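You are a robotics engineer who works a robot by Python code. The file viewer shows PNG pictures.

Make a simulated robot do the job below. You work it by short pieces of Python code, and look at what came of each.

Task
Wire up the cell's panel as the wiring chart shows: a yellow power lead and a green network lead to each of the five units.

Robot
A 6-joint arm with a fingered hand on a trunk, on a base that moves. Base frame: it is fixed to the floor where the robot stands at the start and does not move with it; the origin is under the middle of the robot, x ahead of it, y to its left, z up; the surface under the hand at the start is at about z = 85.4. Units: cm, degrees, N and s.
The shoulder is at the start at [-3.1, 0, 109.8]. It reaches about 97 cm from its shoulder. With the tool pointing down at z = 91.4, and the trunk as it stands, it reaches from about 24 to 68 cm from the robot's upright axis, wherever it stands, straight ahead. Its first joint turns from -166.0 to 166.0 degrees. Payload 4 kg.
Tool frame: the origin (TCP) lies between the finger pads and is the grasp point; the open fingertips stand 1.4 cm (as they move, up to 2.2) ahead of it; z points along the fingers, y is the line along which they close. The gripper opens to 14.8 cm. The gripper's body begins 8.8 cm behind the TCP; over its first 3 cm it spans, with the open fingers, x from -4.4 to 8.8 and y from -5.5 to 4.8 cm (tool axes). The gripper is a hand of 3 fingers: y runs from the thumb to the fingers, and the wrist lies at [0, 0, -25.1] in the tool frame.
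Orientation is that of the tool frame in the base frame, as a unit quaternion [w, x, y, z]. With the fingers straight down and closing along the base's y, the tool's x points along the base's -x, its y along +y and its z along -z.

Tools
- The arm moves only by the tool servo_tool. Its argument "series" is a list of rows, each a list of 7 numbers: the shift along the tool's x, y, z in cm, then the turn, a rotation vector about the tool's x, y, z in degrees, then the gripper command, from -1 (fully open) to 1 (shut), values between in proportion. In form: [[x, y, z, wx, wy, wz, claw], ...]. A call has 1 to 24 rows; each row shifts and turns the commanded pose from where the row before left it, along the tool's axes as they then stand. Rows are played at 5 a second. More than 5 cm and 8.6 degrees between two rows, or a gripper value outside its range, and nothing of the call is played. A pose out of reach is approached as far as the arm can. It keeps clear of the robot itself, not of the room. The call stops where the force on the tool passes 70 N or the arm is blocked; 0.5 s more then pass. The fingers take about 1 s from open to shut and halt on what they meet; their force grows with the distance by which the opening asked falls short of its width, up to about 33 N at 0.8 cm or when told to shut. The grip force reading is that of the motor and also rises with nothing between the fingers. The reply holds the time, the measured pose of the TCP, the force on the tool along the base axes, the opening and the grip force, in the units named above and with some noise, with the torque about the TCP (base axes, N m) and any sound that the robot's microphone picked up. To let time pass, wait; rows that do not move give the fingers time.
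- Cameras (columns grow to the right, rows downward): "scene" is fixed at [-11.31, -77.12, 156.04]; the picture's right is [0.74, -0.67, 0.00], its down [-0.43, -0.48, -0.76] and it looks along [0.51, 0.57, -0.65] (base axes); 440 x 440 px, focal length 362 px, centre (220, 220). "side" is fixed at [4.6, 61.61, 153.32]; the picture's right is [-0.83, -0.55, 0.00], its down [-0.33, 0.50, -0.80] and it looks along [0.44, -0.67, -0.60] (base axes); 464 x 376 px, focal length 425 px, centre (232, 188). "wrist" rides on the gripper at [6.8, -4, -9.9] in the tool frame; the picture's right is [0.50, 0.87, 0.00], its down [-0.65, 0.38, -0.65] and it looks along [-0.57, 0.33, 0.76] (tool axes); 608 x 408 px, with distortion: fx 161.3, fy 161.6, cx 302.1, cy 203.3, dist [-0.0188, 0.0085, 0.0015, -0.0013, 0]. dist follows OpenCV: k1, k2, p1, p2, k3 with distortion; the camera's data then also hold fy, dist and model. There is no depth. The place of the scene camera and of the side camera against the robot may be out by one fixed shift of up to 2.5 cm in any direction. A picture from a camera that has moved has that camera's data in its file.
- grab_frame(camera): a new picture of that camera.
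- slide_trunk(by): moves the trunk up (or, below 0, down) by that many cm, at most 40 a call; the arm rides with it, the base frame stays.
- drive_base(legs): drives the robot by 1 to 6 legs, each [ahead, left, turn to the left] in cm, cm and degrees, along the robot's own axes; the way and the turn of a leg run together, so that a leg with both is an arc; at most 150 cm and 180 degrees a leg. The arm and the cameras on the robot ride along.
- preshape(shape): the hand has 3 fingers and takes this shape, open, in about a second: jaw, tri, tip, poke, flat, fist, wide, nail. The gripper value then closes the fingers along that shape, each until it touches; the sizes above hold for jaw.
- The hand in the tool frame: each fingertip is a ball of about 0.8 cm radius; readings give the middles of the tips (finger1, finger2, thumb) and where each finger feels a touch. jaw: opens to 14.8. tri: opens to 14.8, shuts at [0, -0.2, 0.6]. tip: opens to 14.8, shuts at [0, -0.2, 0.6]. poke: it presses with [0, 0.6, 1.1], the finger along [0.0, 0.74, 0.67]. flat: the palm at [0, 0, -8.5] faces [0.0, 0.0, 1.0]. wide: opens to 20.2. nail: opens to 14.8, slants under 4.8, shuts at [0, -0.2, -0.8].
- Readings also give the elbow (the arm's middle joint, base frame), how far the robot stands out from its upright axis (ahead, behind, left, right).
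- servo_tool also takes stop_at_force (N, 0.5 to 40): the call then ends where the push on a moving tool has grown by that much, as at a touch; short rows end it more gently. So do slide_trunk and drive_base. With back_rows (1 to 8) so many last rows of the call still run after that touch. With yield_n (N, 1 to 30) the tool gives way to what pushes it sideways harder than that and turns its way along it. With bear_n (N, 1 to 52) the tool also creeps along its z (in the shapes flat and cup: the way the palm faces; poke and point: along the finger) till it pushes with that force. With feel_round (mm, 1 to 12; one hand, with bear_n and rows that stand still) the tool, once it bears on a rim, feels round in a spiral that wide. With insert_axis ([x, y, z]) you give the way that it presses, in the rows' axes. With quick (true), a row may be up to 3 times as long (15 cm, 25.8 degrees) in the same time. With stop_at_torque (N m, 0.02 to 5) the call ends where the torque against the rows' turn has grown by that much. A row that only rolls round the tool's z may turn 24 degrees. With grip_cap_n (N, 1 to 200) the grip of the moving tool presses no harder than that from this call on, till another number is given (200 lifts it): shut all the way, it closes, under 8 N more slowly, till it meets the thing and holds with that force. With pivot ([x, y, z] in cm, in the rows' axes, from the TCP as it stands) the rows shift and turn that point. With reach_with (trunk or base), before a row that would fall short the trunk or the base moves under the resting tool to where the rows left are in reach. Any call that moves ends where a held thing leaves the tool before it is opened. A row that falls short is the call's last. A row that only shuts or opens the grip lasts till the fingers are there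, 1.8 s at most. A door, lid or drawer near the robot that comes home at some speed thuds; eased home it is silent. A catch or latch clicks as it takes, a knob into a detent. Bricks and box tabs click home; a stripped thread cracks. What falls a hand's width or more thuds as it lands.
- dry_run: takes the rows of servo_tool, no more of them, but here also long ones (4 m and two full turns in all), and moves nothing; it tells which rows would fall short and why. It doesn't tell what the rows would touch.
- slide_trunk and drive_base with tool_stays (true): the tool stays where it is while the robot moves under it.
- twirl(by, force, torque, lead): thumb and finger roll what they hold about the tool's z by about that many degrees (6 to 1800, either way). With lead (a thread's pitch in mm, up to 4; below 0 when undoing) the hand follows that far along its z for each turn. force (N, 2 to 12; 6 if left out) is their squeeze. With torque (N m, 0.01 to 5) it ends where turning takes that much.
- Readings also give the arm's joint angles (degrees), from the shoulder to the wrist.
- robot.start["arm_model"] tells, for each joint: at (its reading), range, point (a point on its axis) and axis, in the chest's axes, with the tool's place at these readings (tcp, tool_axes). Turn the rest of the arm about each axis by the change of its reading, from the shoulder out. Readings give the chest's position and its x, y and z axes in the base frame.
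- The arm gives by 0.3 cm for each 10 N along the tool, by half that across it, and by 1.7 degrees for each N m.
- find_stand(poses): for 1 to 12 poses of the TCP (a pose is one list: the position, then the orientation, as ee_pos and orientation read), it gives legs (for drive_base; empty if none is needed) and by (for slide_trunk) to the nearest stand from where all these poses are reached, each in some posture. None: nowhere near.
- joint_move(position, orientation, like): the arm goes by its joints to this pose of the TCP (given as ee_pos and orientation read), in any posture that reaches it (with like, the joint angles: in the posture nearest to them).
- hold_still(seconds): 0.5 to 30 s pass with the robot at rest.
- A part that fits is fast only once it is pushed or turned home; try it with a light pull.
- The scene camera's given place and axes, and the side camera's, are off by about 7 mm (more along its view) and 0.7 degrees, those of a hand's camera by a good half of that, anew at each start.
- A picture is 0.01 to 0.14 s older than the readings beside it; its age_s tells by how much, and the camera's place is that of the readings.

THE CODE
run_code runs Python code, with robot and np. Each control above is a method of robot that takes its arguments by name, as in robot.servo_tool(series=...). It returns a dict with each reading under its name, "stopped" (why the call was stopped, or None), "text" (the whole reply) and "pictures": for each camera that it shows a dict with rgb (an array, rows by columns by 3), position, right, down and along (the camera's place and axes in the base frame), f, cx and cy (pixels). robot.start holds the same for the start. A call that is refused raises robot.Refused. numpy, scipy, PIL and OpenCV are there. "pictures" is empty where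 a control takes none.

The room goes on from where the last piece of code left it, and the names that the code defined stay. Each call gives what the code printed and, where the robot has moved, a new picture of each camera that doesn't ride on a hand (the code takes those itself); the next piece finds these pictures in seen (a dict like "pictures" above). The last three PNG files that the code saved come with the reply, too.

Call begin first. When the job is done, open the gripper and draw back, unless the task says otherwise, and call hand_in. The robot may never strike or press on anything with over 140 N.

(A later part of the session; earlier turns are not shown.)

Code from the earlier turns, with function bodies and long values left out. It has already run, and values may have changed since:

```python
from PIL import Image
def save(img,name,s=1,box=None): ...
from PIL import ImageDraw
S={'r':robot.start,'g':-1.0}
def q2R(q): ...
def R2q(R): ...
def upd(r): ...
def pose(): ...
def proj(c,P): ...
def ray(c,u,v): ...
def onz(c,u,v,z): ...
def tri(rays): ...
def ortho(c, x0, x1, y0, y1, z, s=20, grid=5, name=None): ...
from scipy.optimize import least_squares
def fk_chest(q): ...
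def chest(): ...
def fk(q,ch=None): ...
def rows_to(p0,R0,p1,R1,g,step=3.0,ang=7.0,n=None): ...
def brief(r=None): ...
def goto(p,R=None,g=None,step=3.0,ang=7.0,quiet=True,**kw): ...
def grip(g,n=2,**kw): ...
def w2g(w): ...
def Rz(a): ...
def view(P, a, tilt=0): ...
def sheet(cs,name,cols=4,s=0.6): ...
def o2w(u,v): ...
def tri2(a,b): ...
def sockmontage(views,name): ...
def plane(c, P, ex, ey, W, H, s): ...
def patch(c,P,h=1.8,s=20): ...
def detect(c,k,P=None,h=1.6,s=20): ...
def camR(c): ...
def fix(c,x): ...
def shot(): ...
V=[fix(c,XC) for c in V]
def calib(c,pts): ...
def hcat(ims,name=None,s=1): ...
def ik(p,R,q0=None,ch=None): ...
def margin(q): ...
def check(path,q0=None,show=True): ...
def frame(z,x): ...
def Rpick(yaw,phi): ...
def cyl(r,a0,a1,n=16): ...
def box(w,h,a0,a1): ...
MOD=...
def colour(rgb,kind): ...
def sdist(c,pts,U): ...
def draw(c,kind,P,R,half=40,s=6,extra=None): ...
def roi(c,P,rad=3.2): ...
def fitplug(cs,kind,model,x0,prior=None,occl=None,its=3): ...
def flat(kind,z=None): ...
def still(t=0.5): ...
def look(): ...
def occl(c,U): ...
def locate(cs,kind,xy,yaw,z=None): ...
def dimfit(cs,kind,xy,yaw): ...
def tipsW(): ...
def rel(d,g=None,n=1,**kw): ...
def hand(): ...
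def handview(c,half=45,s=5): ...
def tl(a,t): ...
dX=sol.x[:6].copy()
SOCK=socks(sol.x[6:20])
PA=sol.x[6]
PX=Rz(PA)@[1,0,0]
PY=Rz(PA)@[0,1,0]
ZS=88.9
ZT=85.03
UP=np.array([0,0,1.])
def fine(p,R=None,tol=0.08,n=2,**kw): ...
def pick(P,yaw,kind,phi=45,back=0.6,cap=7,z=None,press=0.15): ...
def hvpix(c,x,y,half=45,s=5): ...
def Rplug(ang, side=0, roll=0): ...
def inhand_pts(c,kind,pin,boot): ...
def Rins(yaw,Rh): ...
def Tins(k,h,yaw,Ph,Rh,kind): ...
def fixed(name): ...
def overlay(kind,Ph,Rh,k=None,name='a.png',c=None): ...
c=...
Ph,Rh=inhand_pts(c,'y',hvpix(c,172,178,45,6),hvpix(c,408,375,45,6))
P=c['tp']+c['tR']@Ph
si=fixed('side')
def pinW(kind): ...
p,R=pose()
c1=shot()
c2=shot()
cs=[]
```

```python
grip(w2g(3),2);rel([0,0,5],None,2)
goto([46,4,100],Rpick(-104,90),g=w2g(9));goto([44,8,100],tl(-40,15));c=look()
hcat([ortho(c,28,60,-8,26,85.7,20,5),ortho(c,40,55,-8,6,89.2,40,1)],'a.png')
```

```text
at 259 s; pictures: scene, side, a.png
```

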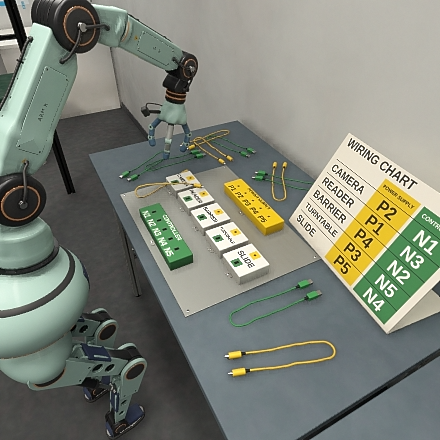

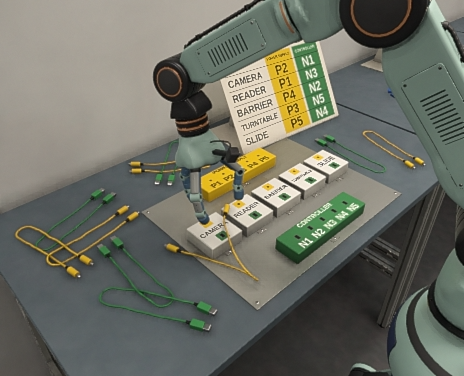

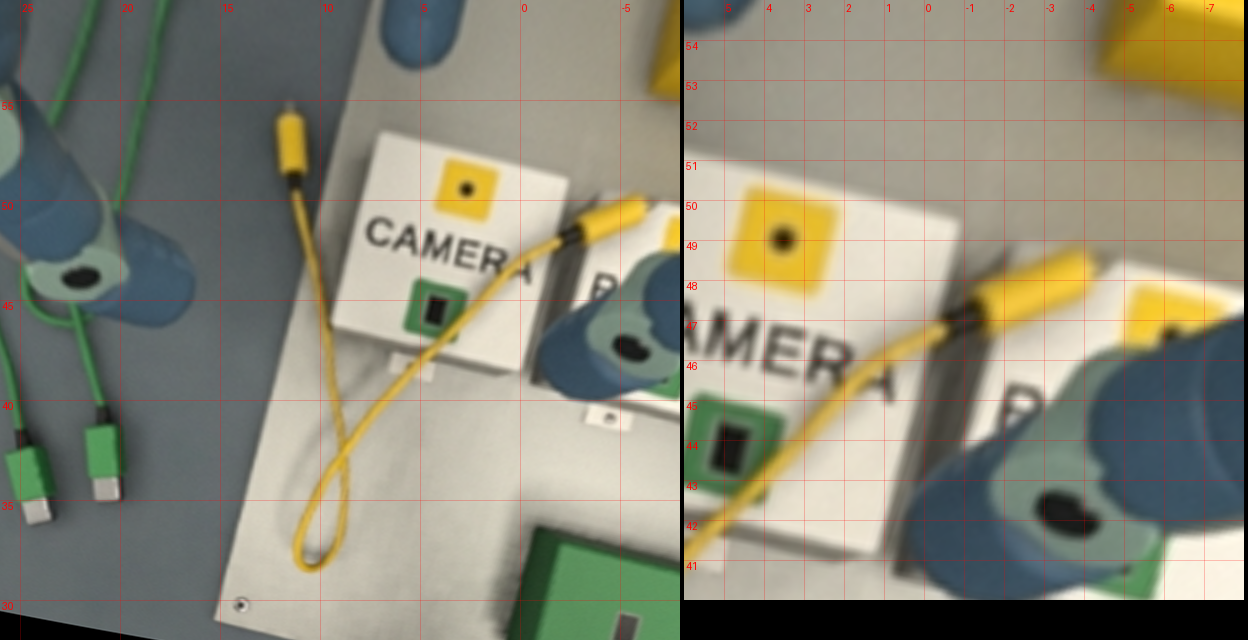

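```python
def approach(P,yaw,kind,phi=45,back=0.3,z=None,press=0.1):
    z=ZT if z is None else z
    a=Rz(yaw)[:,0];Rp=Rpick(yaw,phi);w1=1.75 if kind=='y' else 2.05
    G=np.array(P)-back*a;G[2]=z+0.8
    T=G-Rp@[0,0.55,0.6]
    goto(T+UP*3,Rp,g=w2g(w1+0.6));fine(T+UP*1.2,Rp)
    goto(T+UP*0.75,Rp);grip(w2g(w1),3)
    r=rel([0,0,-1.2],None,8,stop_at_force=3.5);still();tz=tipsW()[:,2];print('down: tips z',tz-z);hand()
    if max(tz[:2])>z+1.02: print('NOT DOWN');return False
    rel([0,0,-press],None,1);return True
P,yaw=locate([c],'y',[47.8,-2.8],-68,ZS)
goto([46,0,98],Rpick(yaw,45),g=w2g(6));c2=look()
P,yaw=locate([c,c2],'y',P,yaw,ZS)
ims=[draw(c2,'y',P,Rz(yaw),36,5)]
if approach(P,yaw,'y',z=ZS):
    for w in (1.2,0.8,0.45):
        grip(w2g(w),3,grip_cap_n=15);still();hand();print(tipsW()[:,2]-ZS);ims.append(draw(shot(),'y',P,Rz(yaw),36,5))
hcat(ims,'a.png')
```

```text
plug [47.61 -2.52 89.5 ] yaw -67.8 rms 0.108
plug [47.75 -2.37 89.5 ] yaw -65.8 rms 0.215
down: tips z [0.9  0.69 2.46]
tips [[1.33, 0.63, 0.47], [-1.52, 0.77, 0.64], [0.01, -1.7, 0.61]] w 1.84 gf 0.3 F [0.31, -0.93, 2.61] {'touch': [[1.22, 1.07, 1.32], None, None]} None
tips [[1.16, 0.26, 0.4], [-1.18, 0.49, 0.33], [0.02, -0.73, 0.08]] w 1.51 gf 14.2 F [0.25, -0.18, -0.04] {'touch': [[0.61, 0.35, 0.44], [-0.62, 0.38, 0.36], [0.02, -0.37, 0.6]]} None
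[1.09 0.98 2.02]
tips [[1.16, 0.26, 0.4], [-1.08, 0.33, 0.3], [-0.02, -0.69, 0.16]] w 1.45 gf 14.6 F [-0.01, 0.36, 1.06] {'touch': [[0.58, 0.54, 0.47], [-0.65, 0.5, 0.41], [0.06, -0.27, 0.53]]} None
[1.09 1.12 1.94]
tips [[1.16, 0.26, 0.4], [-1.05, 0.58, 0.42], [-0.02, -0.69, 0.16]] w 1.44 gf 14.5 F [-0.35, 0.09, 0.87] {'touch': [[0.63, 0.53, 0.49], [-0.59, 0.54, 0.38], [0.1, -0.27, 0.65]]} None
[1.1  0.86 1.95]
at 275 s; pictures: scene, side, a.png
```

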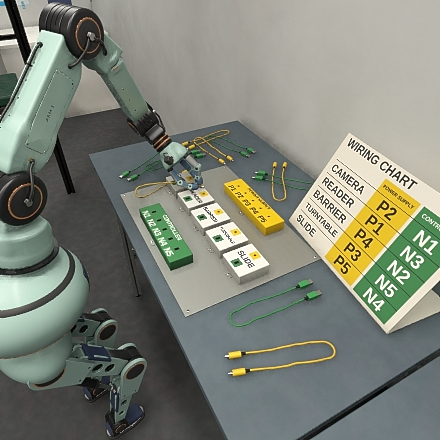

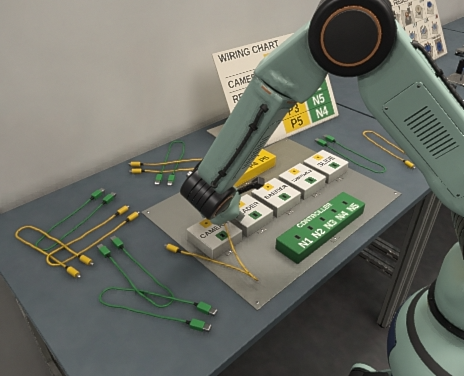

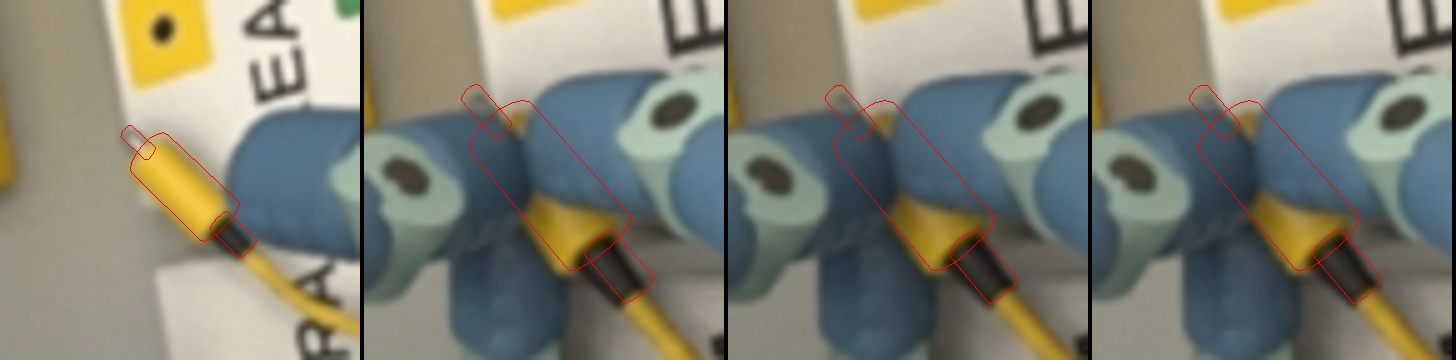

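```python
grip(1,2,grip_cap_n=7);rel([0,0,2],None,4);still();hand();c1=shot()
p,R=pose();goto(p+[0,0,3],Rpick(yaw,90),step=1,ang=4);still();hand();c2=shot()
p,R=pose()
hcat([handview(c1,40,6),handview(c2,40,6),draw(fixed('side'),'y',p,None,22,10),draw(fixed('scene'),'y',p,None,20,11)],'a.png',0.8)
```

```text
tips [[1.16, 0.26, 0.4], [-1.2, 0.35, 0.41], [0.01, -0.93, 0.17]] w 1.57 gf 7.7 F [0.02, 0.15, -0.41] {'touch': [[0.54, 0.51, 0.53], [-0.58, 0.46, 0.54], None]} None
tips [[1.16, 0.26, 0.4], [-1.2, 0.35, 0.41], [0.01, -0.93, 0.17]] w 1.57 gf 6.7 F [-0.15, 0.18, -0.04] {'touch': [[0.6, 0.43, 0.61], [-0.58, 0.46, 0.51], None]} None
at 282 s; pictures: scene, side, a.png
```

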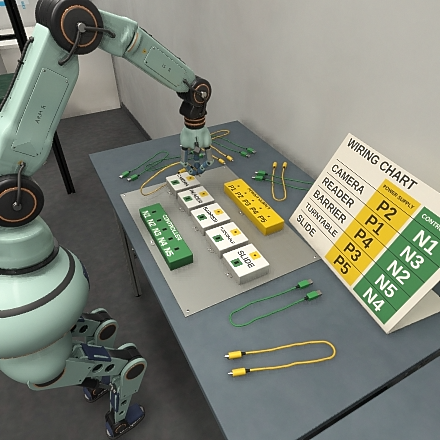

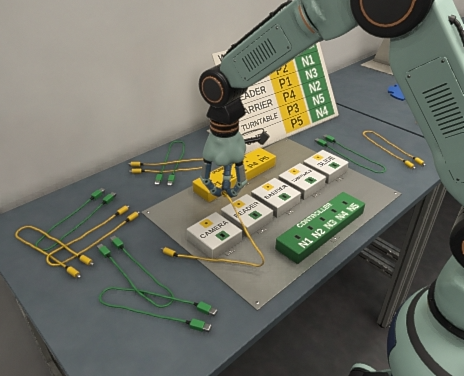

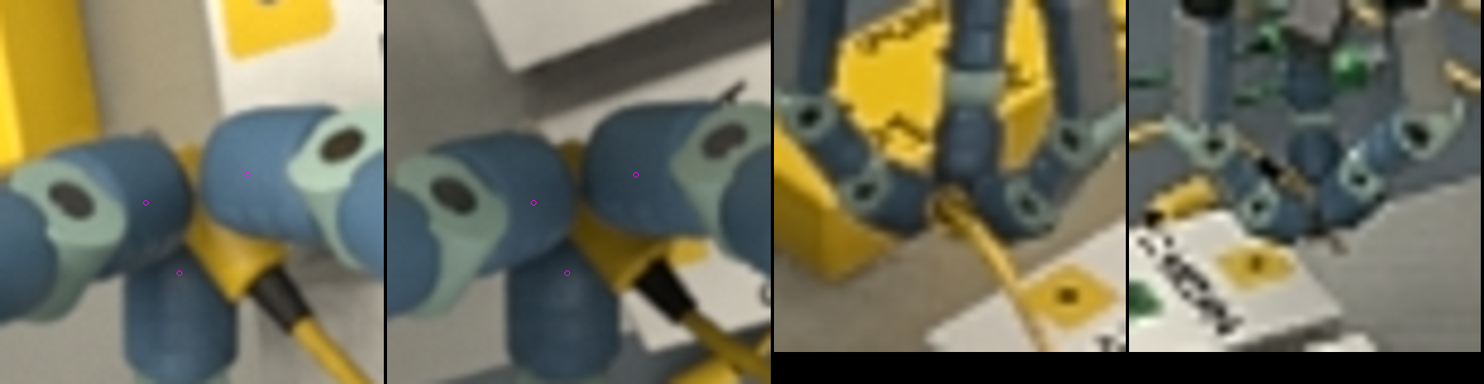

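```python
def inhand_pts(c,kind,pin,boot,thumb=None):
    L=MOD[kind]['L'];tips=c['tips'];dd=1.2 if kind=='y' else 1.33
    def f(x):
        R=Rplug(x[3]*10,x[4]*10);a=R[:,0];W=lambda q:c['tp']+c['tR']@q
        d=[np.linalg.norm(np.cross(t-x[:3],a)) for t in tips]
        return np.concatenate([(proj(c,W(x[:3]+L*a))[0]-pin)/.8,(proj(c,W(x[:3]-2.3*a))[0]-boot)/1.0,[(d[0]-dd)/.08,(d[1]-dd)/.08,min(0,d[2]-1.1)/.12,x[4]/.4]])
    s=least_squares(f,[0,0,1.2,4.5,0]);print('in hand',s.x*[1,1,1,10,10],'res',s.fun);return s.x[:3],Rplug(s.x[3]*10,s.x[4]*10)
inhand_pts(c1,'y',hvpix(c1,185,165,40,6),hvpix(c1,372,402,40,6))
Ph,Rh=inhand_pts(c2,'y',hvpix(c2,188,155,40,6),hvpix(c2,376,390,40,6))
T,R=Tins('Y2',0.8,PA-80,Ph,Rh,'y')
path=[(T+UP*3,R),(T,R)]
if check(path):
    for p_,R_ in path: goto(p_,R_,step=1.0,ang=4)
    still();hand();c=overlay('y',Ph,Rh,'Y2')
```

```text
in hand [-0.02  0.39  0.68 39.65 -1.01] res [-0.01 -0.09  0.01  0.09  0.07  0.05  0.   -0.25]
in hand [ 0.    0.4   0.88 39.79 -1.1 ] res [-0.16  0.02 -0.2   0.26  0.31  0.71  0.   -0.27]
[46.7 -7.1 95.3] [  26.   32.    0.   95.   43.   70. -136.] margin 36 err 0.00 j6min 55
[46.7 -7.1 92.3] [  26.   35.    0.   95.   44.   68. -138.] margin 34 err 0.00 j6min 68
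tips [[1.16, 0.26, 0.4], [-1.2, 0.35, 0.41], [0.01, -0.93, 0.17]] w 1.57 gf 7.1 F [0.2, -0.08, -0.3] {'touch': [[0.6, 0.53, 0.59], [-0.58, 0.54, 0.57], None]} None
at 286 s; pictures: scene, side, a.png
```

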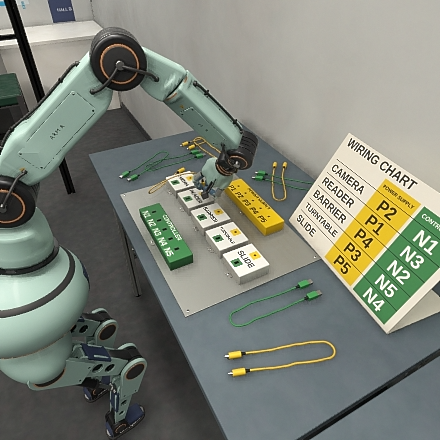

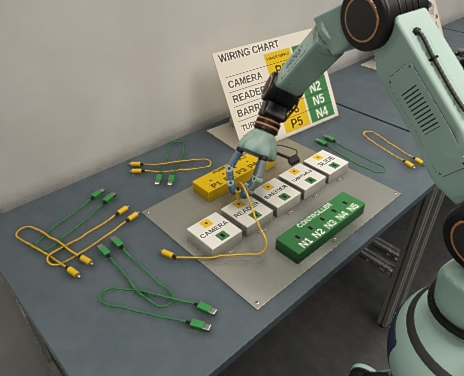

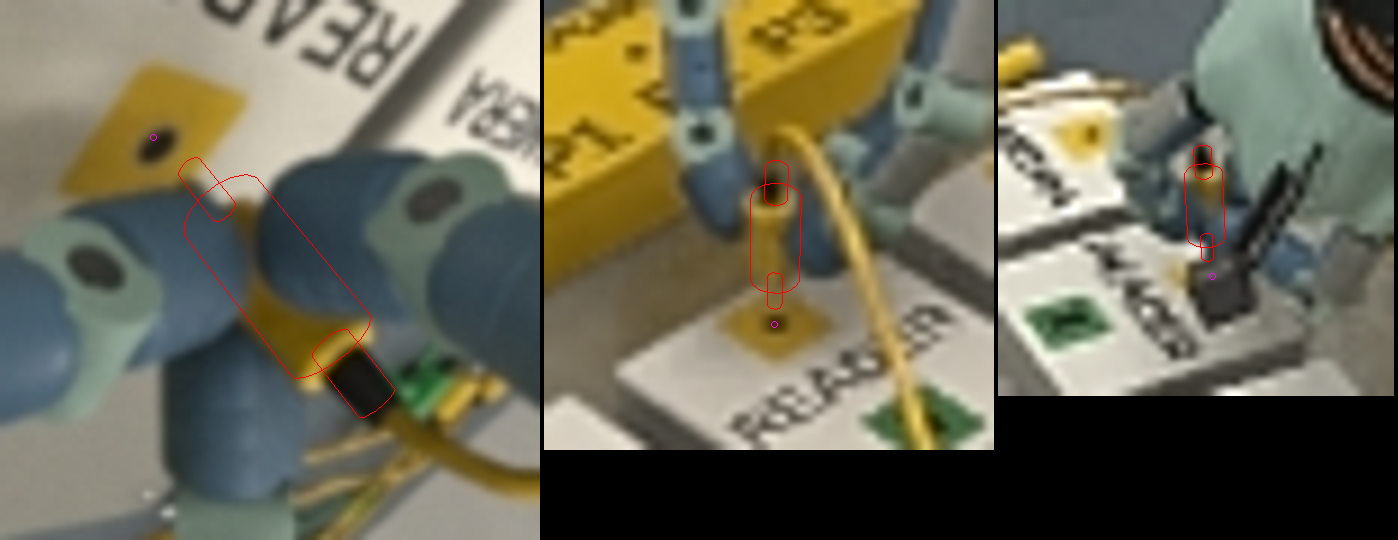

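```python
def sockoff(c,k):
    d=detect(c,k)
    return None if d is None else d[1]-SOCK[k]
off=sockoff(c,'Y2');print(off)
if off is None: off=onz(c,*hvpix(c,156,146,45,6),ZS)-SOCK['Y2'];print(off)
d=SOCK['Y2']+off-pinW('y');d[2]=-0.3;print(d)
rel(d,None,2);still();c1=shot();print(pinW('y'))
r=rel([0,0,-1.5],None,15,stop_at_force=3);still();hand();print(pinW('y'));print(r['text']);c2=shot()
hcat([draw(c,'y',c['tp']+c['tR']@Ph,c['tR']@Rh,40,6,extra=[SOCK['Y2']]) for c in (c1,c2)]+[draw(fixed('side'),'y',SOCK['Y2']+UP*1.3,None,20,12)],'a.png')
```

```text
[0.18 0.14 0.  ]
[ 0.25  0.01 -0.3 ]
[46.97 -6.09 89.37]
tips [[1.09, 0.39, 0.34], [-1.16, 0.41, 0.38], [0.01, -0.93, 0.17]] w 1.58 gf 7.3 F [0.2, 0.34, 1.35] {'touch': [[0.57, 0.54, 0.5], [-0.71, 0.47, 0.41], None]} None
[47.01 -6.1  88.74]
time: 290.0
ee_pos: [46.85, -7.06, 91.33]
orientation: [0.006, 0.037, 0.94, 0.339]
contact_force: [0.1, 0.1, 1.1]
torque: [0.03, -0.02, 0.05]
grip_width: 1.58
gripper_force: 6.4
shape: tip
fingertips: [[1.09, 0.39, 0.34], [-1.26, 0.47, 0.4], [0.01, -0.93, 0.17]]
touch: [[0.63, 0.4, 0.57], [-0.6, 0.57, 0.47], -]
joint angles: [25.5, 35.7, 0.0, 95.3, 44.3, 66.8, -138.9]
elbow: [23.36, -10.71, 134.11]
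joints allow a turn about the tool's z of: [310.0, -30.0]
trunk travel left (down, up): [-25.0, 6.7]
robot x, y, heading: [0.14, -0.09, 0.0]
stands out: [52.3, 29.3, 35.4, 29.7]
chest position: [-6.01, -0.04, 110.25]
chest axes: [[0.9881, 0.0, -0.154], [0.0, 1.0, 0.0], [0.154, 0.0, 0.9881]]
stopped in row 11: the force on the tool changed by as much as was asked; the commanded pose now lies on the row's line, as far along as the tool got
at 290 s; pictures: scene, side, a.png
```

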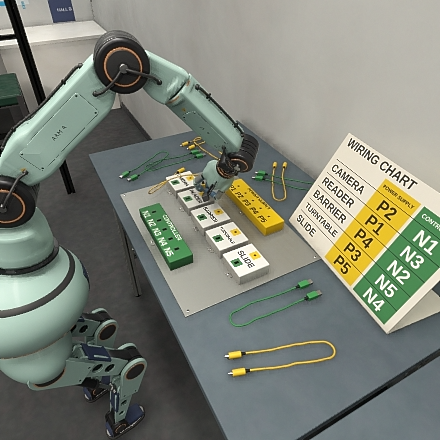

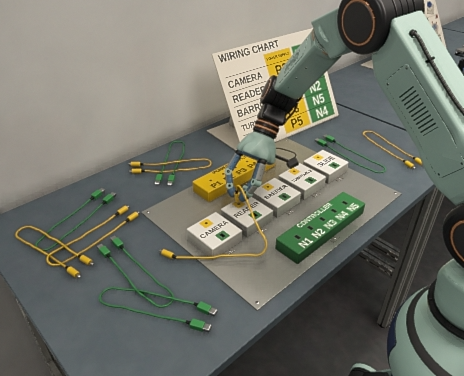

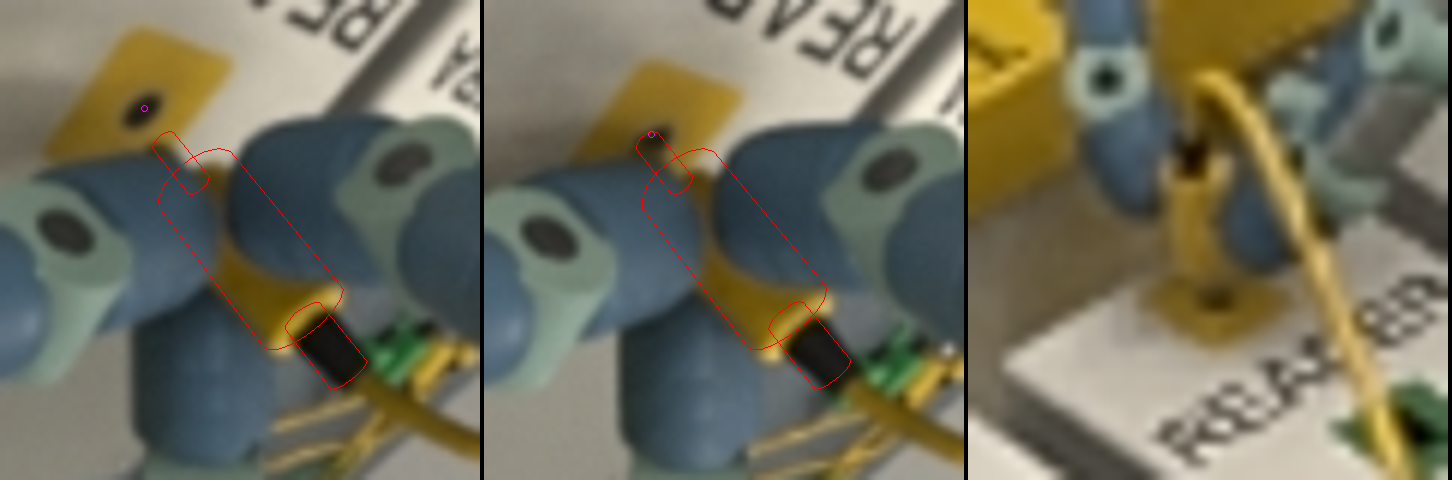

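```python
rel([0,0,0.35],None,1);rel([-0.25,-0.2,0],None,1);still();print(pinW('y'));c1=shot()
r=rel([0,0,-1.4],None,14,stop_at_force=4);still();hand();print(pinW('y'),r['stopped']);c2=shot()
hcat([draw(c,'y',c['tp']+c['tR']@Ph,c['tR']@Rh,40,6,extra=[SOCK['Y2']]) for c in (c1,c2)]+[draw(fixed('side'),'y',SOCK['Y2']+UP*1.3,None,20,12)],'a.png')
```

```text
[46.72 -6.41 89.09]
tips [[1.1, 0.4, 0.42], [-1.13, 0.52, 0.48], [0.01, -0.93, 0.17]] w 1.58 gf 6.4 F [-0.08, 0.07, 1.43] {'touch': [[0.58, 0.59, 0.55], [-0.58, 0.6, 0.46], None]} None
[46.75 -6.38 88.69] stopped in row 6: the force on the tool changed by as much as was asked; the commanded pose now lies on the row's line, as far along as the tool got
at 296 s; pictures: scene, side, a.png
```

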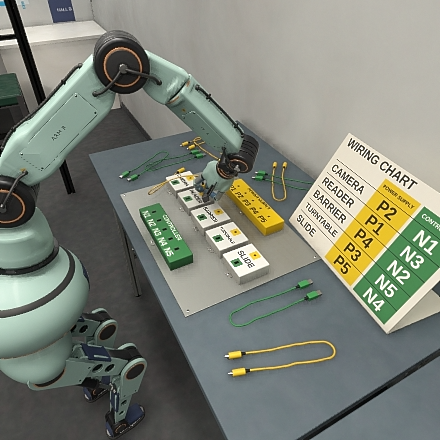

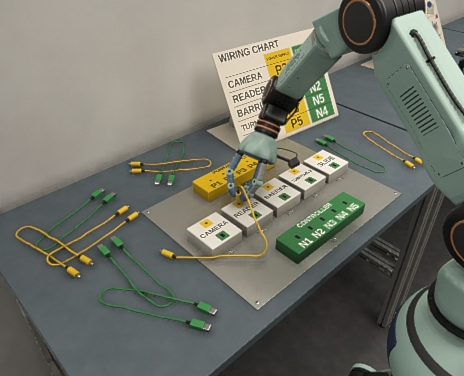

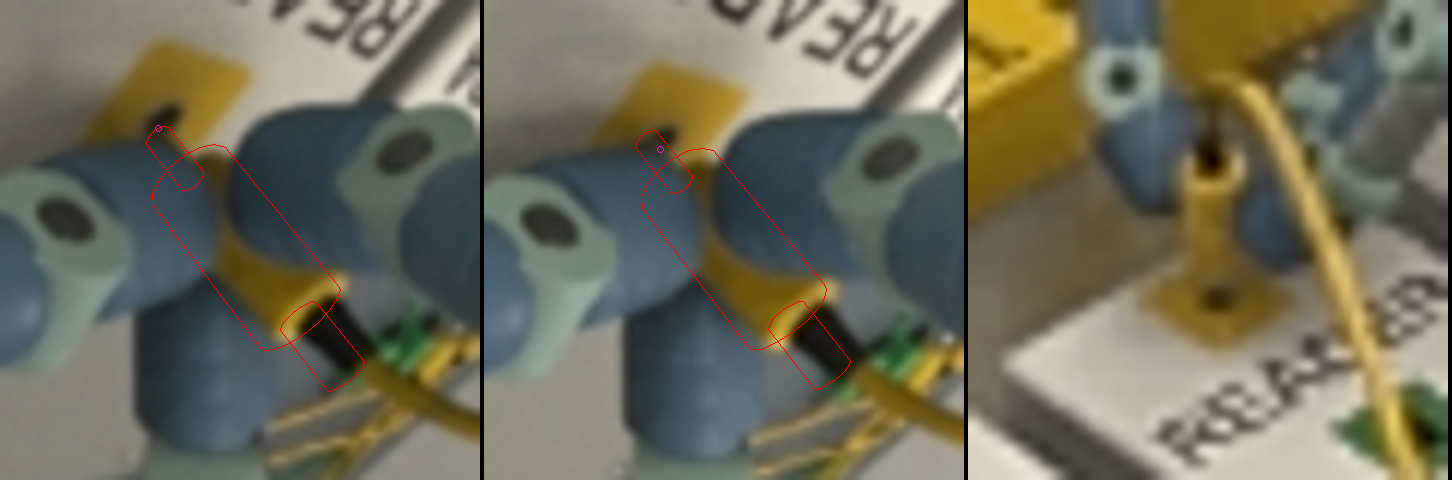

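```python
def feel(f=4,mm=4,n=2,**kw):
    p,R=pose();ax=[float(v) for v in R.T@(-UP)]
    r=upd(robot.servo_tool(series=[[0,0,0,0,0,0,S['g']]]*n,bear_n=f,feel_round=mm,insert_axis=ax,**kw));return r
p0=pose()[0];r=feel(4,4);print(r['text']);print(pose()[0]-p0,pinW('y'));c2=shot()
hcat([draw(c,'y',c['tp']+c['tR']@Ph,c['tR']@Rh,40,6,extra=[SOCK['Y2']]) for c in (c2,)]+[draw(fixed('side'),'y',SOCK['Y2']+UP*1.3,None,20,12)],'a.png')
```

```text
time: 314.6
ee_pos: [46.18, -7.23, 90.79]
orientation: [0.006, 0.036, 0.938, 0.346]
contact_force: [-0.6, 0.5, 1.7]
mean force: [-0.12, 0.39, 1.45]
torque: [0.04, -0.03, 0.02]
grip_width: 1.41
gripper_force: 7.6
shape: tip
fingertips: [[1.02, 0.34, 0.35], [-1.01, 0.53, 0.45], [0.08, -0.82, 0.24]]
touch: [[0.62, 0.49, 1.17], [-0.51, 0.85, 1.27], -]
joint angles: [26.2, 36.4, 0.0, 96.0, 44.9, 66.9, -140.5]
elbow: [23.72, -11.11, 134.1]
joints allow a turn about the tool's z of: [310.0, -30.0]
the tool went since the first touch: [-0.36, -0.05, -0.57]
trunk travel left (down, up): [-25.0, 6.7]
robot x, y, heading: [0.14, -0.09, 0.0]
stands out: [51.6, 29.3, 35.4, 30.2]
chest position: [-6.01, -0.03, 110.26]
chest axes: [[0.9881, 0.0, -0.154], [0.0, 1.0, 0.0], [0.154, 0.0, 0.9881]]
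[-0.5   0.01 -0.53] [46.25 -6.33 88.18]
at 316 s; pictures: scene, side, a.png
```

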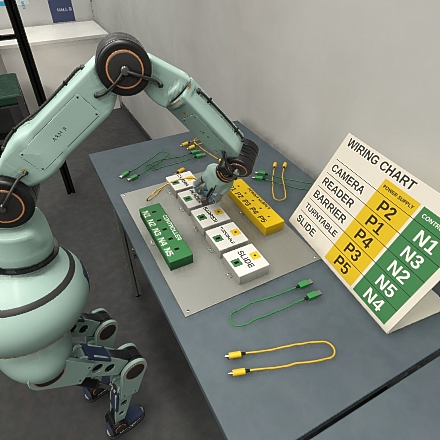

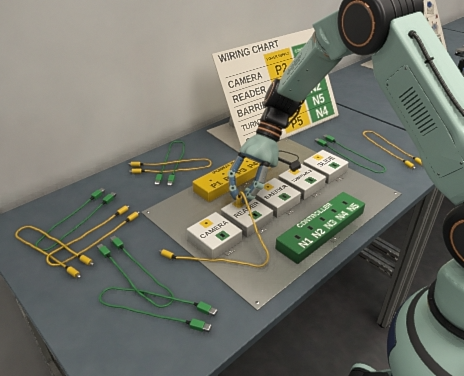

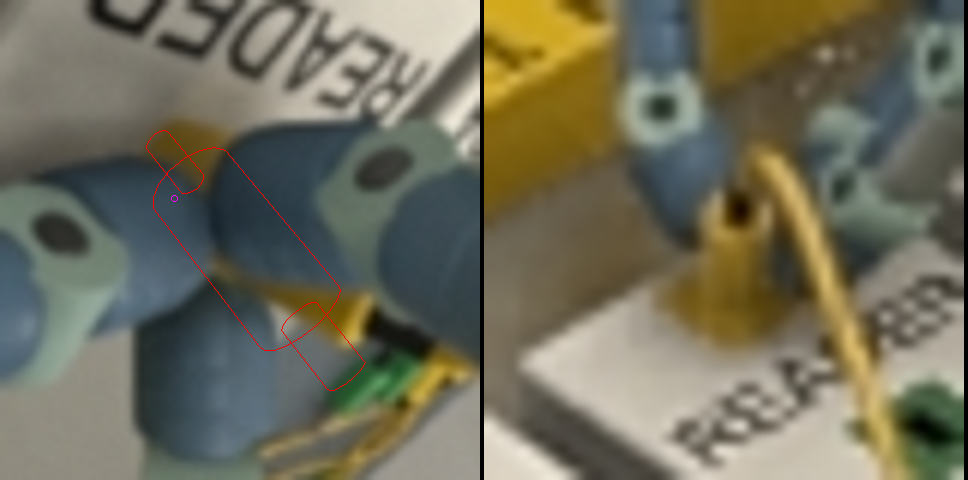

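```python
lean=Rz(PA-80)[:,0];ims=[]
for d in (lean*0.4+[0.3,0,0.08],lean*0.4+[0.2,0,0.03],lean*0.3):
    rel(d,None,3);still();hand();c=shot()
    ims.append(np.vstack([np.array(handview(c,40,6)),np.array(draw(fixed('side'),'y',SOCK['Y2']+UP*1.3,None,20,12))]))
hcat(ims,'a.png',0.8)
```

```text
tips [[0.59, 0.31, 0.7], [-0.48, 0.48, 0.64], [-0.01, -0.76, 0.55]] w 0.0 gf 6.5 F [-0.29, 0.11, 0.01] {} None
tips [[0.59, 0.31, 0.7], [-0.48, 0.48, 0.64], [-0.01, -0.76, 0.55]] w 0.0 gf 7.1 F [0.01, -0.3, -0.02] {} None
tips [[0.59, 0.31, 0.7], [-0.48, 0.48, 0.64], [-0.01, -0.76, 0.55]] w 0.0 gf 6.0 F [0.43, 0.36, 0.35] {} None
at 323 s; pictures: scene, side, a.png
```

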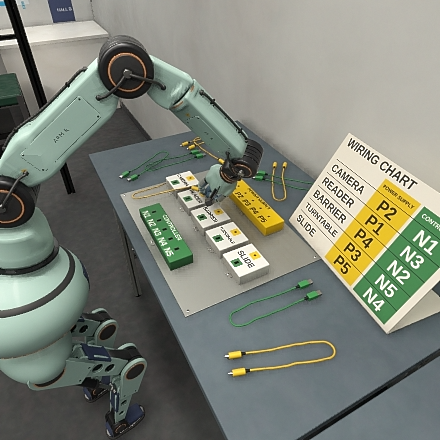

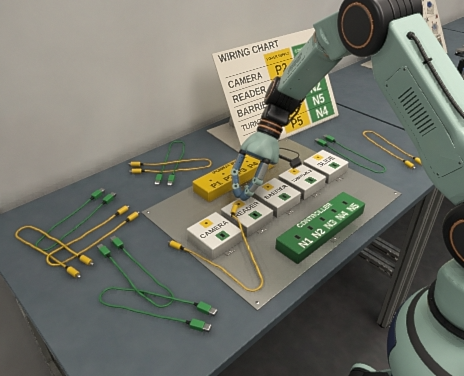

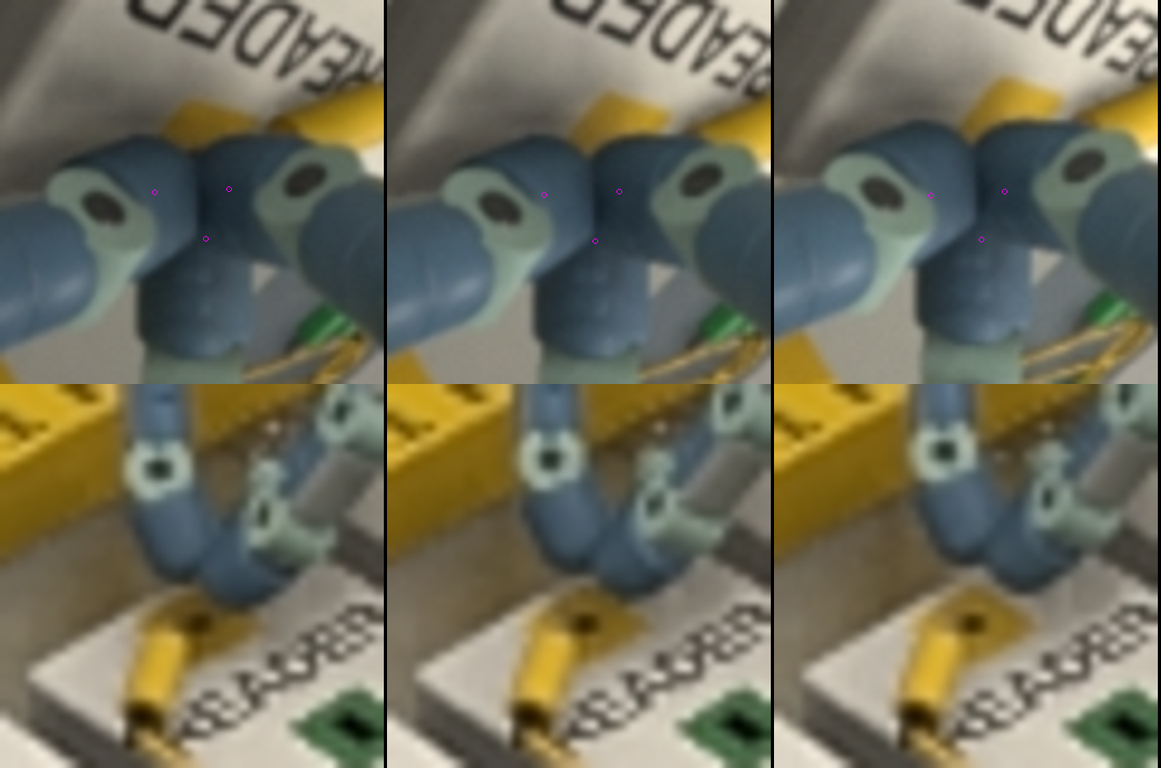

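```python
grip(w2g(3),2);rel([0,0,4],None,2)
goto([46,-2,100],Rpick(-80,90),g=w2g(9));goto([44,-1,98],tl(-40,15));c=look()
def pan(c,u0,u1,v0,v1,z,s=20,grid=5):
    W=int((v1-v0)*s);H=int((u1-u0)*s)
    im=plane(c,PX*(u0+u1)/2+PY*(v0+v1)/2+UP*z,-PY,-PX,W,H,s);I=Image.fromarray(im);d=ImageDraw.Draw(I,'RGBA')
    for x in np.arange(np.ceil(u0/grid)*grid,u1,grid):
        d.line([(0,(u1-x)*s),(W,(u1-x)*s)],fill=(255,0,0,60)); d.text((2,(u1-x)*s),'%g'%x,fill=(255,0,0,255))
    for y in np.arange(np.ceil(v0/grid)*grid,v1,grid):
        d.line([((v1-y)*s,0),((v1-y)*s,H)],fill=(255,0,0,60)); d.text(((v1-y)*s+2,2),'%g'%y,fill=(255,0,0,255))
    return I
def uv(u,v,z=None): return PX*u+PY*v+UP*(ZS if z is None else z)
V=[fix(x,dX) for x in V]
hcat([pan(V[7],37,51,10,23,ZS,36,1),pan(V[4],37,51,-32,-19,ZS,36,1),ortho(c,40,54,-10,2,89.5,36,1)],'a.png')
```

```text
at 330 s; pictures: scene, side, a.png
```

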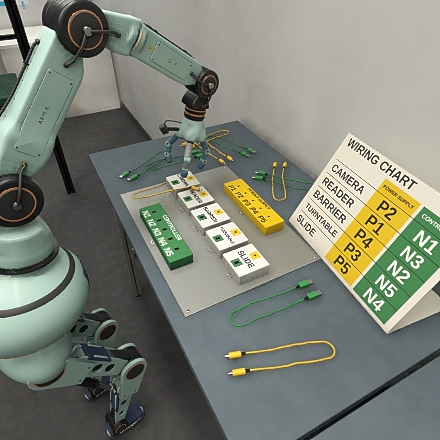

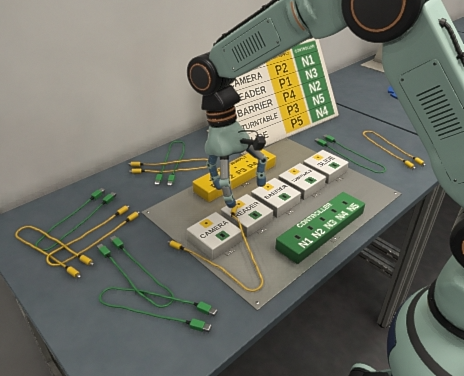

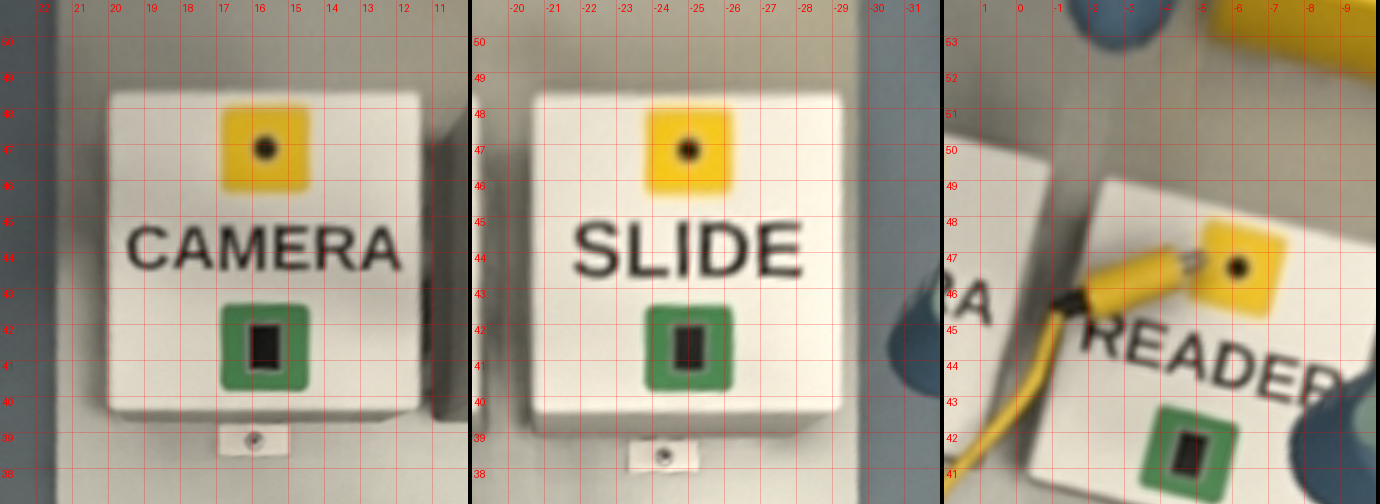

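```python
P,yaw=locate([c],'y',[46.2,-3.2],-73,ZS)
if approach(P,yaw,'y',z=ZS,back=0.55,press=0.25):
    grip(1,3,grip_cap_n=12);still();hand();print(tipsW()[:,2]-ZS);c1=shot()
    grip(1,2,grip_cap_n=6);still();hand()
    rel([0,0,2],None,4);still();hand();c2=shot()
    hcat([draw(c1,'y',P,Rz(yaw),40,6),handview(c2,40,6)],'a.png')
```

```text
plug [46.1  -3.18 89.5 ] yaw -70.0 rms 0.195
down: tips z [0.66 0.73 2.51]
tips [[1.34, 0.9, 0.62], [-1.37, 0.79, 0.61], [0.03, -1.69, 0.58]] w 1.7 gf 0.0 F [0.2, 0.03, 2.13] {'touch': [[1.0, 1.08, 1.53], [-1.12, 1.09, 1.5], None]} None
tips [[1.0, 0.39, 0.65], [-1.08, 0.47, 0.5], [0.05, -0.7, 0.39]] w 0.66 gf 11.7 F [0.32, -0.24, 4.43] {'touch': [[0.62, 0.53, 0.73], [-0.58, 0.47, 0.76], [-0.01, -0.54, 1.01]]} None
[0.84 0.88 1.79]
tips [[1.06, 0.34, 0.47], [-1.05, 0.42, 0.64], [0.05, -0.7, 0.39]] w 0.64 gf 6.1 F [-0.07, -0.1, 4.77] {'touch': [[0.58, 0.45, 0.68], [-0.55, 0.6, 0.59], [0.13, -0.28, 0.89]]} None
tips [[1.1, 0.34, 0.64], [-1.07, 0.42, 0.62], [-0.01, -0.61, 0.41]] w 0.62 gf 6.3 F [0.04, 0.12, -0.06] {'touch': [[0.53, 0.52, 0.75], [-0.48, 0.54, 0.69], [0.0, -0.1, 0.65]]} None
at 345 s; pictures: scene, side, a.png
```

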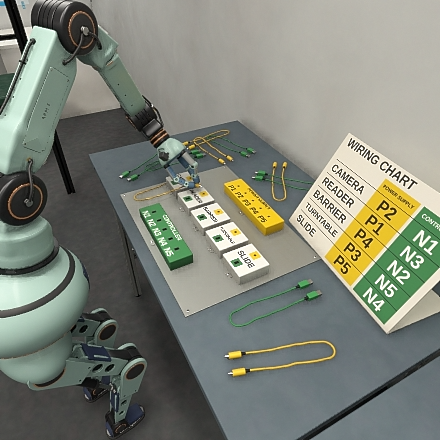

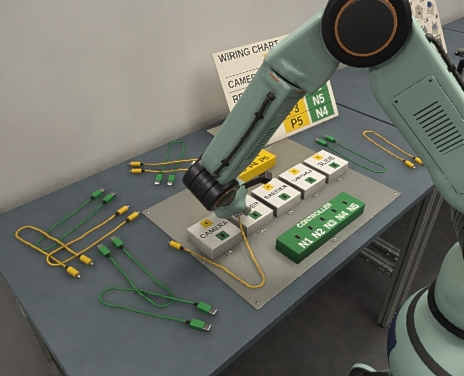

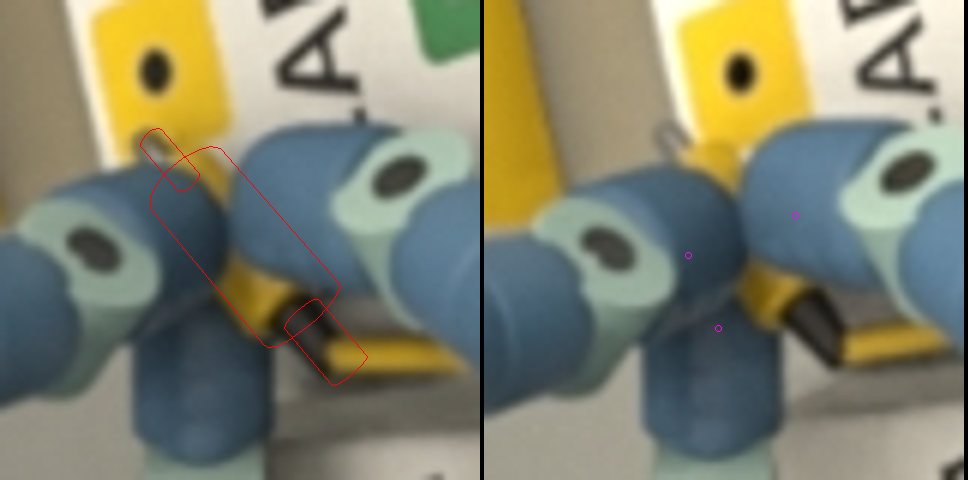

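```python
CORN={'L':(uv(39.62,19.98),PA-45),'R':(uv(39.62,-29.38),PA+45)}
def cornerpose(side,out=0.15,h=0.0,phi=45):
    C,yaw=CORN[side];R=Rpick(yaw,phi);t=np.array(S['r']['fingertips']);G=(t[0]+t[1])/2
    return C-out*Rz(yaw)[:,0]+UP*(0.85+h)-R@G,R
p,R=pose();T,Rc=cornerpose('L',h=0.6)
path=[(p+UP*1.5,R),(T+UP*2.5,Rc),(T,Rc)]
if check(path):
    for p_,R_ in path[:-1]: goto(p_,R_,step=1.5,ang=4)
    fine(T,Rc,step=1);hand();c1=shot()
    r=rel([0,0,-1.0],None,8,stop_at_force=2.5,grip_cap_n=4);still();hand();print(tipsW()-CORN['L'][0]);c2=shot()
    hcat([draw(c,'y',c['tp']+c['tR']@[0,0,1],None,45,6,extra=[CORN['L'][0]]) for c in (c1,c2)]+[draw(fixed('scene'),'y',CORN['L'][0],None,20,12)],'a.png',0.9)
```

```text
[45.9 -2.6 93.8] [-19.  25.   0. 115. -66.  54. -41.] margin 32 err 0.00 j6min 54
[43.2  9.9 93.6] [-35.  26.   0. 116. -64.  58. -37.] margin 31 err 0.00 j6min 58
[43.2  9.9 91.1] [-34.  29.   0. 116. -66.  57. -34.] margin 31 err 0.00 j6min 57
tips [[1.1, 0.34, 0.64], [-1.05, 0.38, 0.51], [-0.01, -0.61, 0.41]] w 0.68 gf 5.9 F [-0.5, 0.2, 0.6] {'touch': [[0.6, 0.52, 0.7], [-0.63, 0.55, 0.73], [-0.01, -0.1, 0.69]]} None
tips [[1.1, 0.34, 0.64], [-1.1, 0.37, 0.67], [-0.01, -0.61, 0.41]] w 0.47 gf 3.9 F [-0.15, 0.47, 1.01] {'touch': [[0.6, 0.47, 0.83], [-0.6, 0.51, 0.72], [0.0, -0.07, 0.78]]} None
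[[-1.05 -0.35  0.99]
 [ 0.85  0.77  0.95]
 [ 0.17 -0.22  1.82]]
at 353 s; pictures: scene, side, a.png
```

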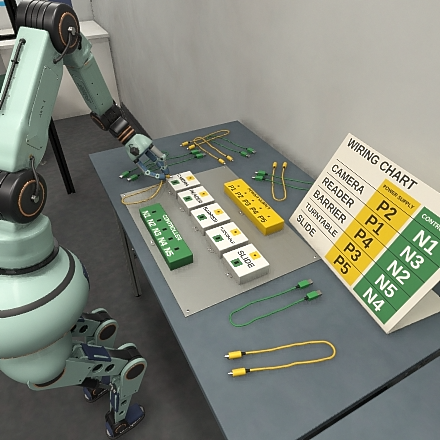

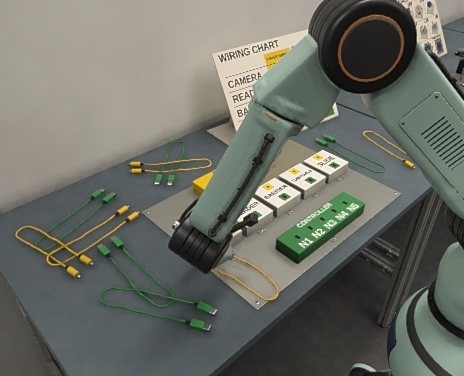

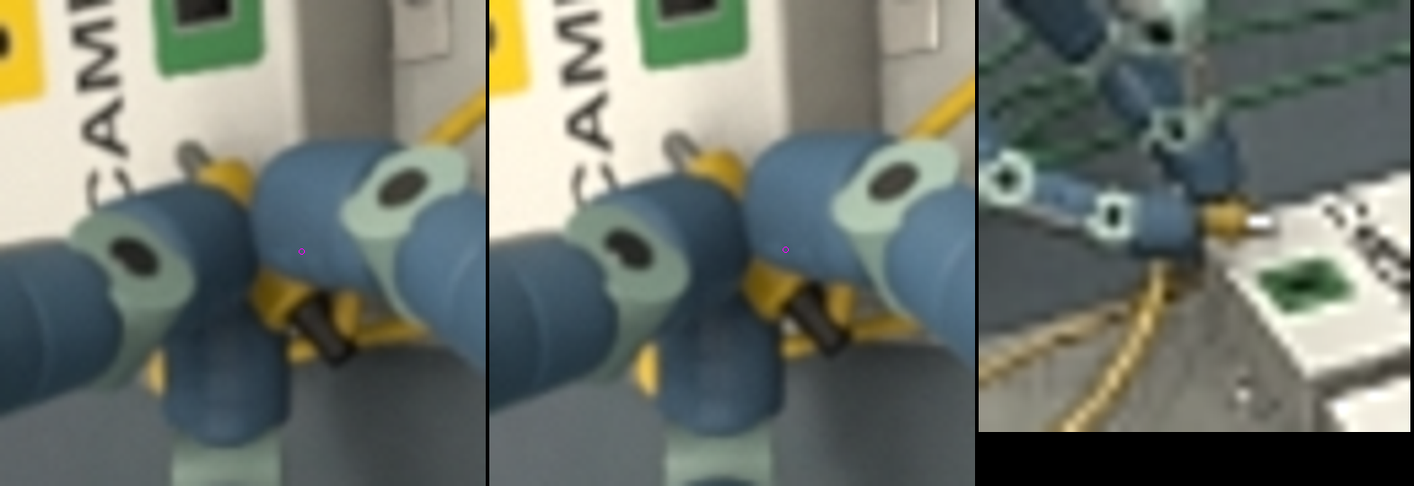

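```python
ims=[]
for i in range(3):
    r=rel([0,0,-0.35],None,3,stop_at_force=14,grip_cap_n=3);still();hand();print((tipsW()-CORN['L'][0])[:,2]);ims.append(handview(shot(),40,5))
    if r['stopped']: break
hcat(ims+[draw(fixed('scene'),'y',CORN['L'][0],None,16,12)],'a.png',0.9)
```

```text
tips [[1.1, 0.3, 0.64], [-1.2, 0.32, 0.6], [-0.04, -0.59, 0.5]] w 0.39 gf 2.7 F [0.74, 1.99, 8.22] {'touch': [[0.57, 0.41, 0.81], [-0.59, 0.53, 0.72], [-0.02, -0.26, 1.04]]} None
[0.97 1.   1.71]
tips [[1.12, 0.18, 0.61], [-1.18, 0.21, 0.67], [-0.04, -0.86, 0.57]] w 0.4 gf 2.9 F [-1.56, 0.84, 17.03] {'touch': [[0.62, 0.28, 0.83], [-0.58, 0.47, 0.73], [-0.02, -0.6, 1.03]]} None
[0.93 0.88 1.7 ]
tips [[1.1, 0.05, 0.61], [-1.19, 0.11, 0.56], [0.01, -0.96, 0.62]] w 0.43 gf 3.1 F [-0.52, 2.05, 23.76] {'touch': [[0.63, 0.32, 0.76], [-0.59, 0.35, 0.64], [0.01, -0.71, 1.05]]} None
[0.85 0.86 1.57]
at 358 s; pictures: scene, side, a.png
```

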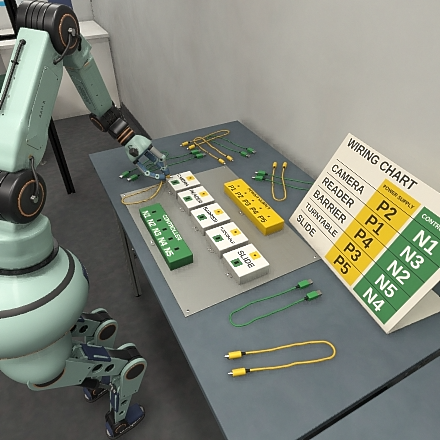

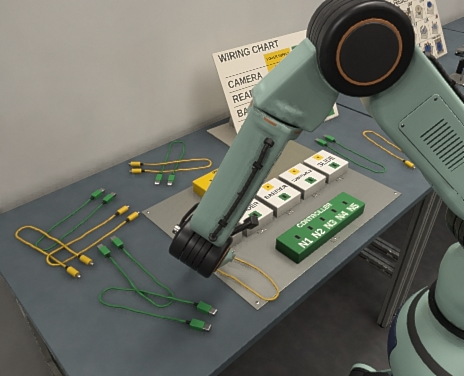

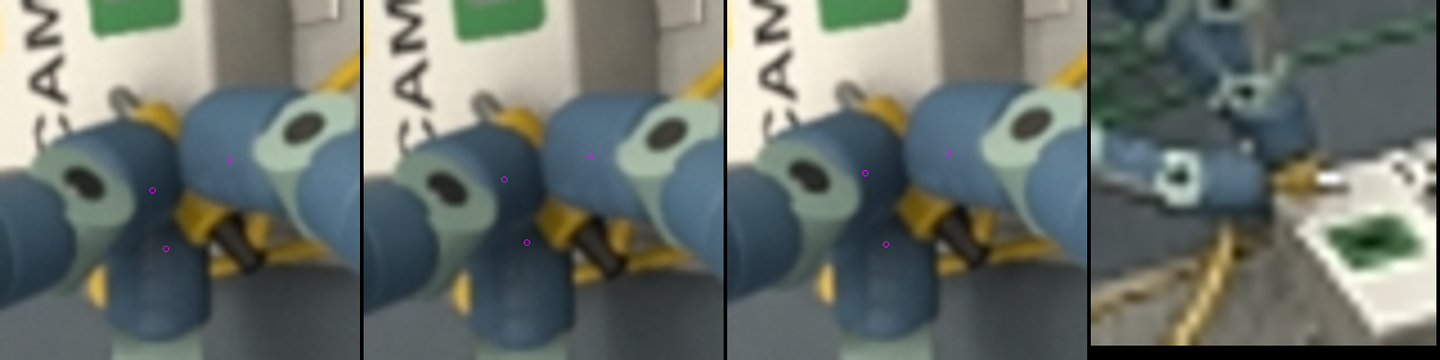

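```python
ims=[]
grip(w2g(1.45),3);still();hand();print((tipsW()-CORN['L'][0]));ims.append(handview(shot(),40,5));ims.append(draw(fixed('scene'),'y',CORN['L'][0],None,16,12))
grip(1,3,grip_cap_n=8);still();hand();print((tipsW()-CORN['L'][0])[:,2]);ims.append(handview(shot(),40,5))
hcat(ims,'a.png',0.9)
```

```text
tips [[1.31, 0.67, 0.57], [-1.47, 0.79, 0.62], [0.0, -1.58, 0.52]] w 1.51 gf 0.0 F [0.06, 0.23, 0.23] {} None
[[-1.57 -0.06  0.79]
 [ 0.8   1.4   0.69]
 [ 0.33 -0.72  2.45]]
tips [[1.13, 0.37, 0.61], [-1.22, 0.42, 0.6], [-0.09, -0.63, 0.4]] w 0.57 gf 5.8 F [0.11, -0.16, 0.32] {'touch': [[0.58, 0.55, 0.69], [-0.52, 0.49, 0.73], [-0.05, -0.15, 0.85]]} None
[0.98 0.97 1.85]
at 363 s; pictures: scene, side, a.png
```

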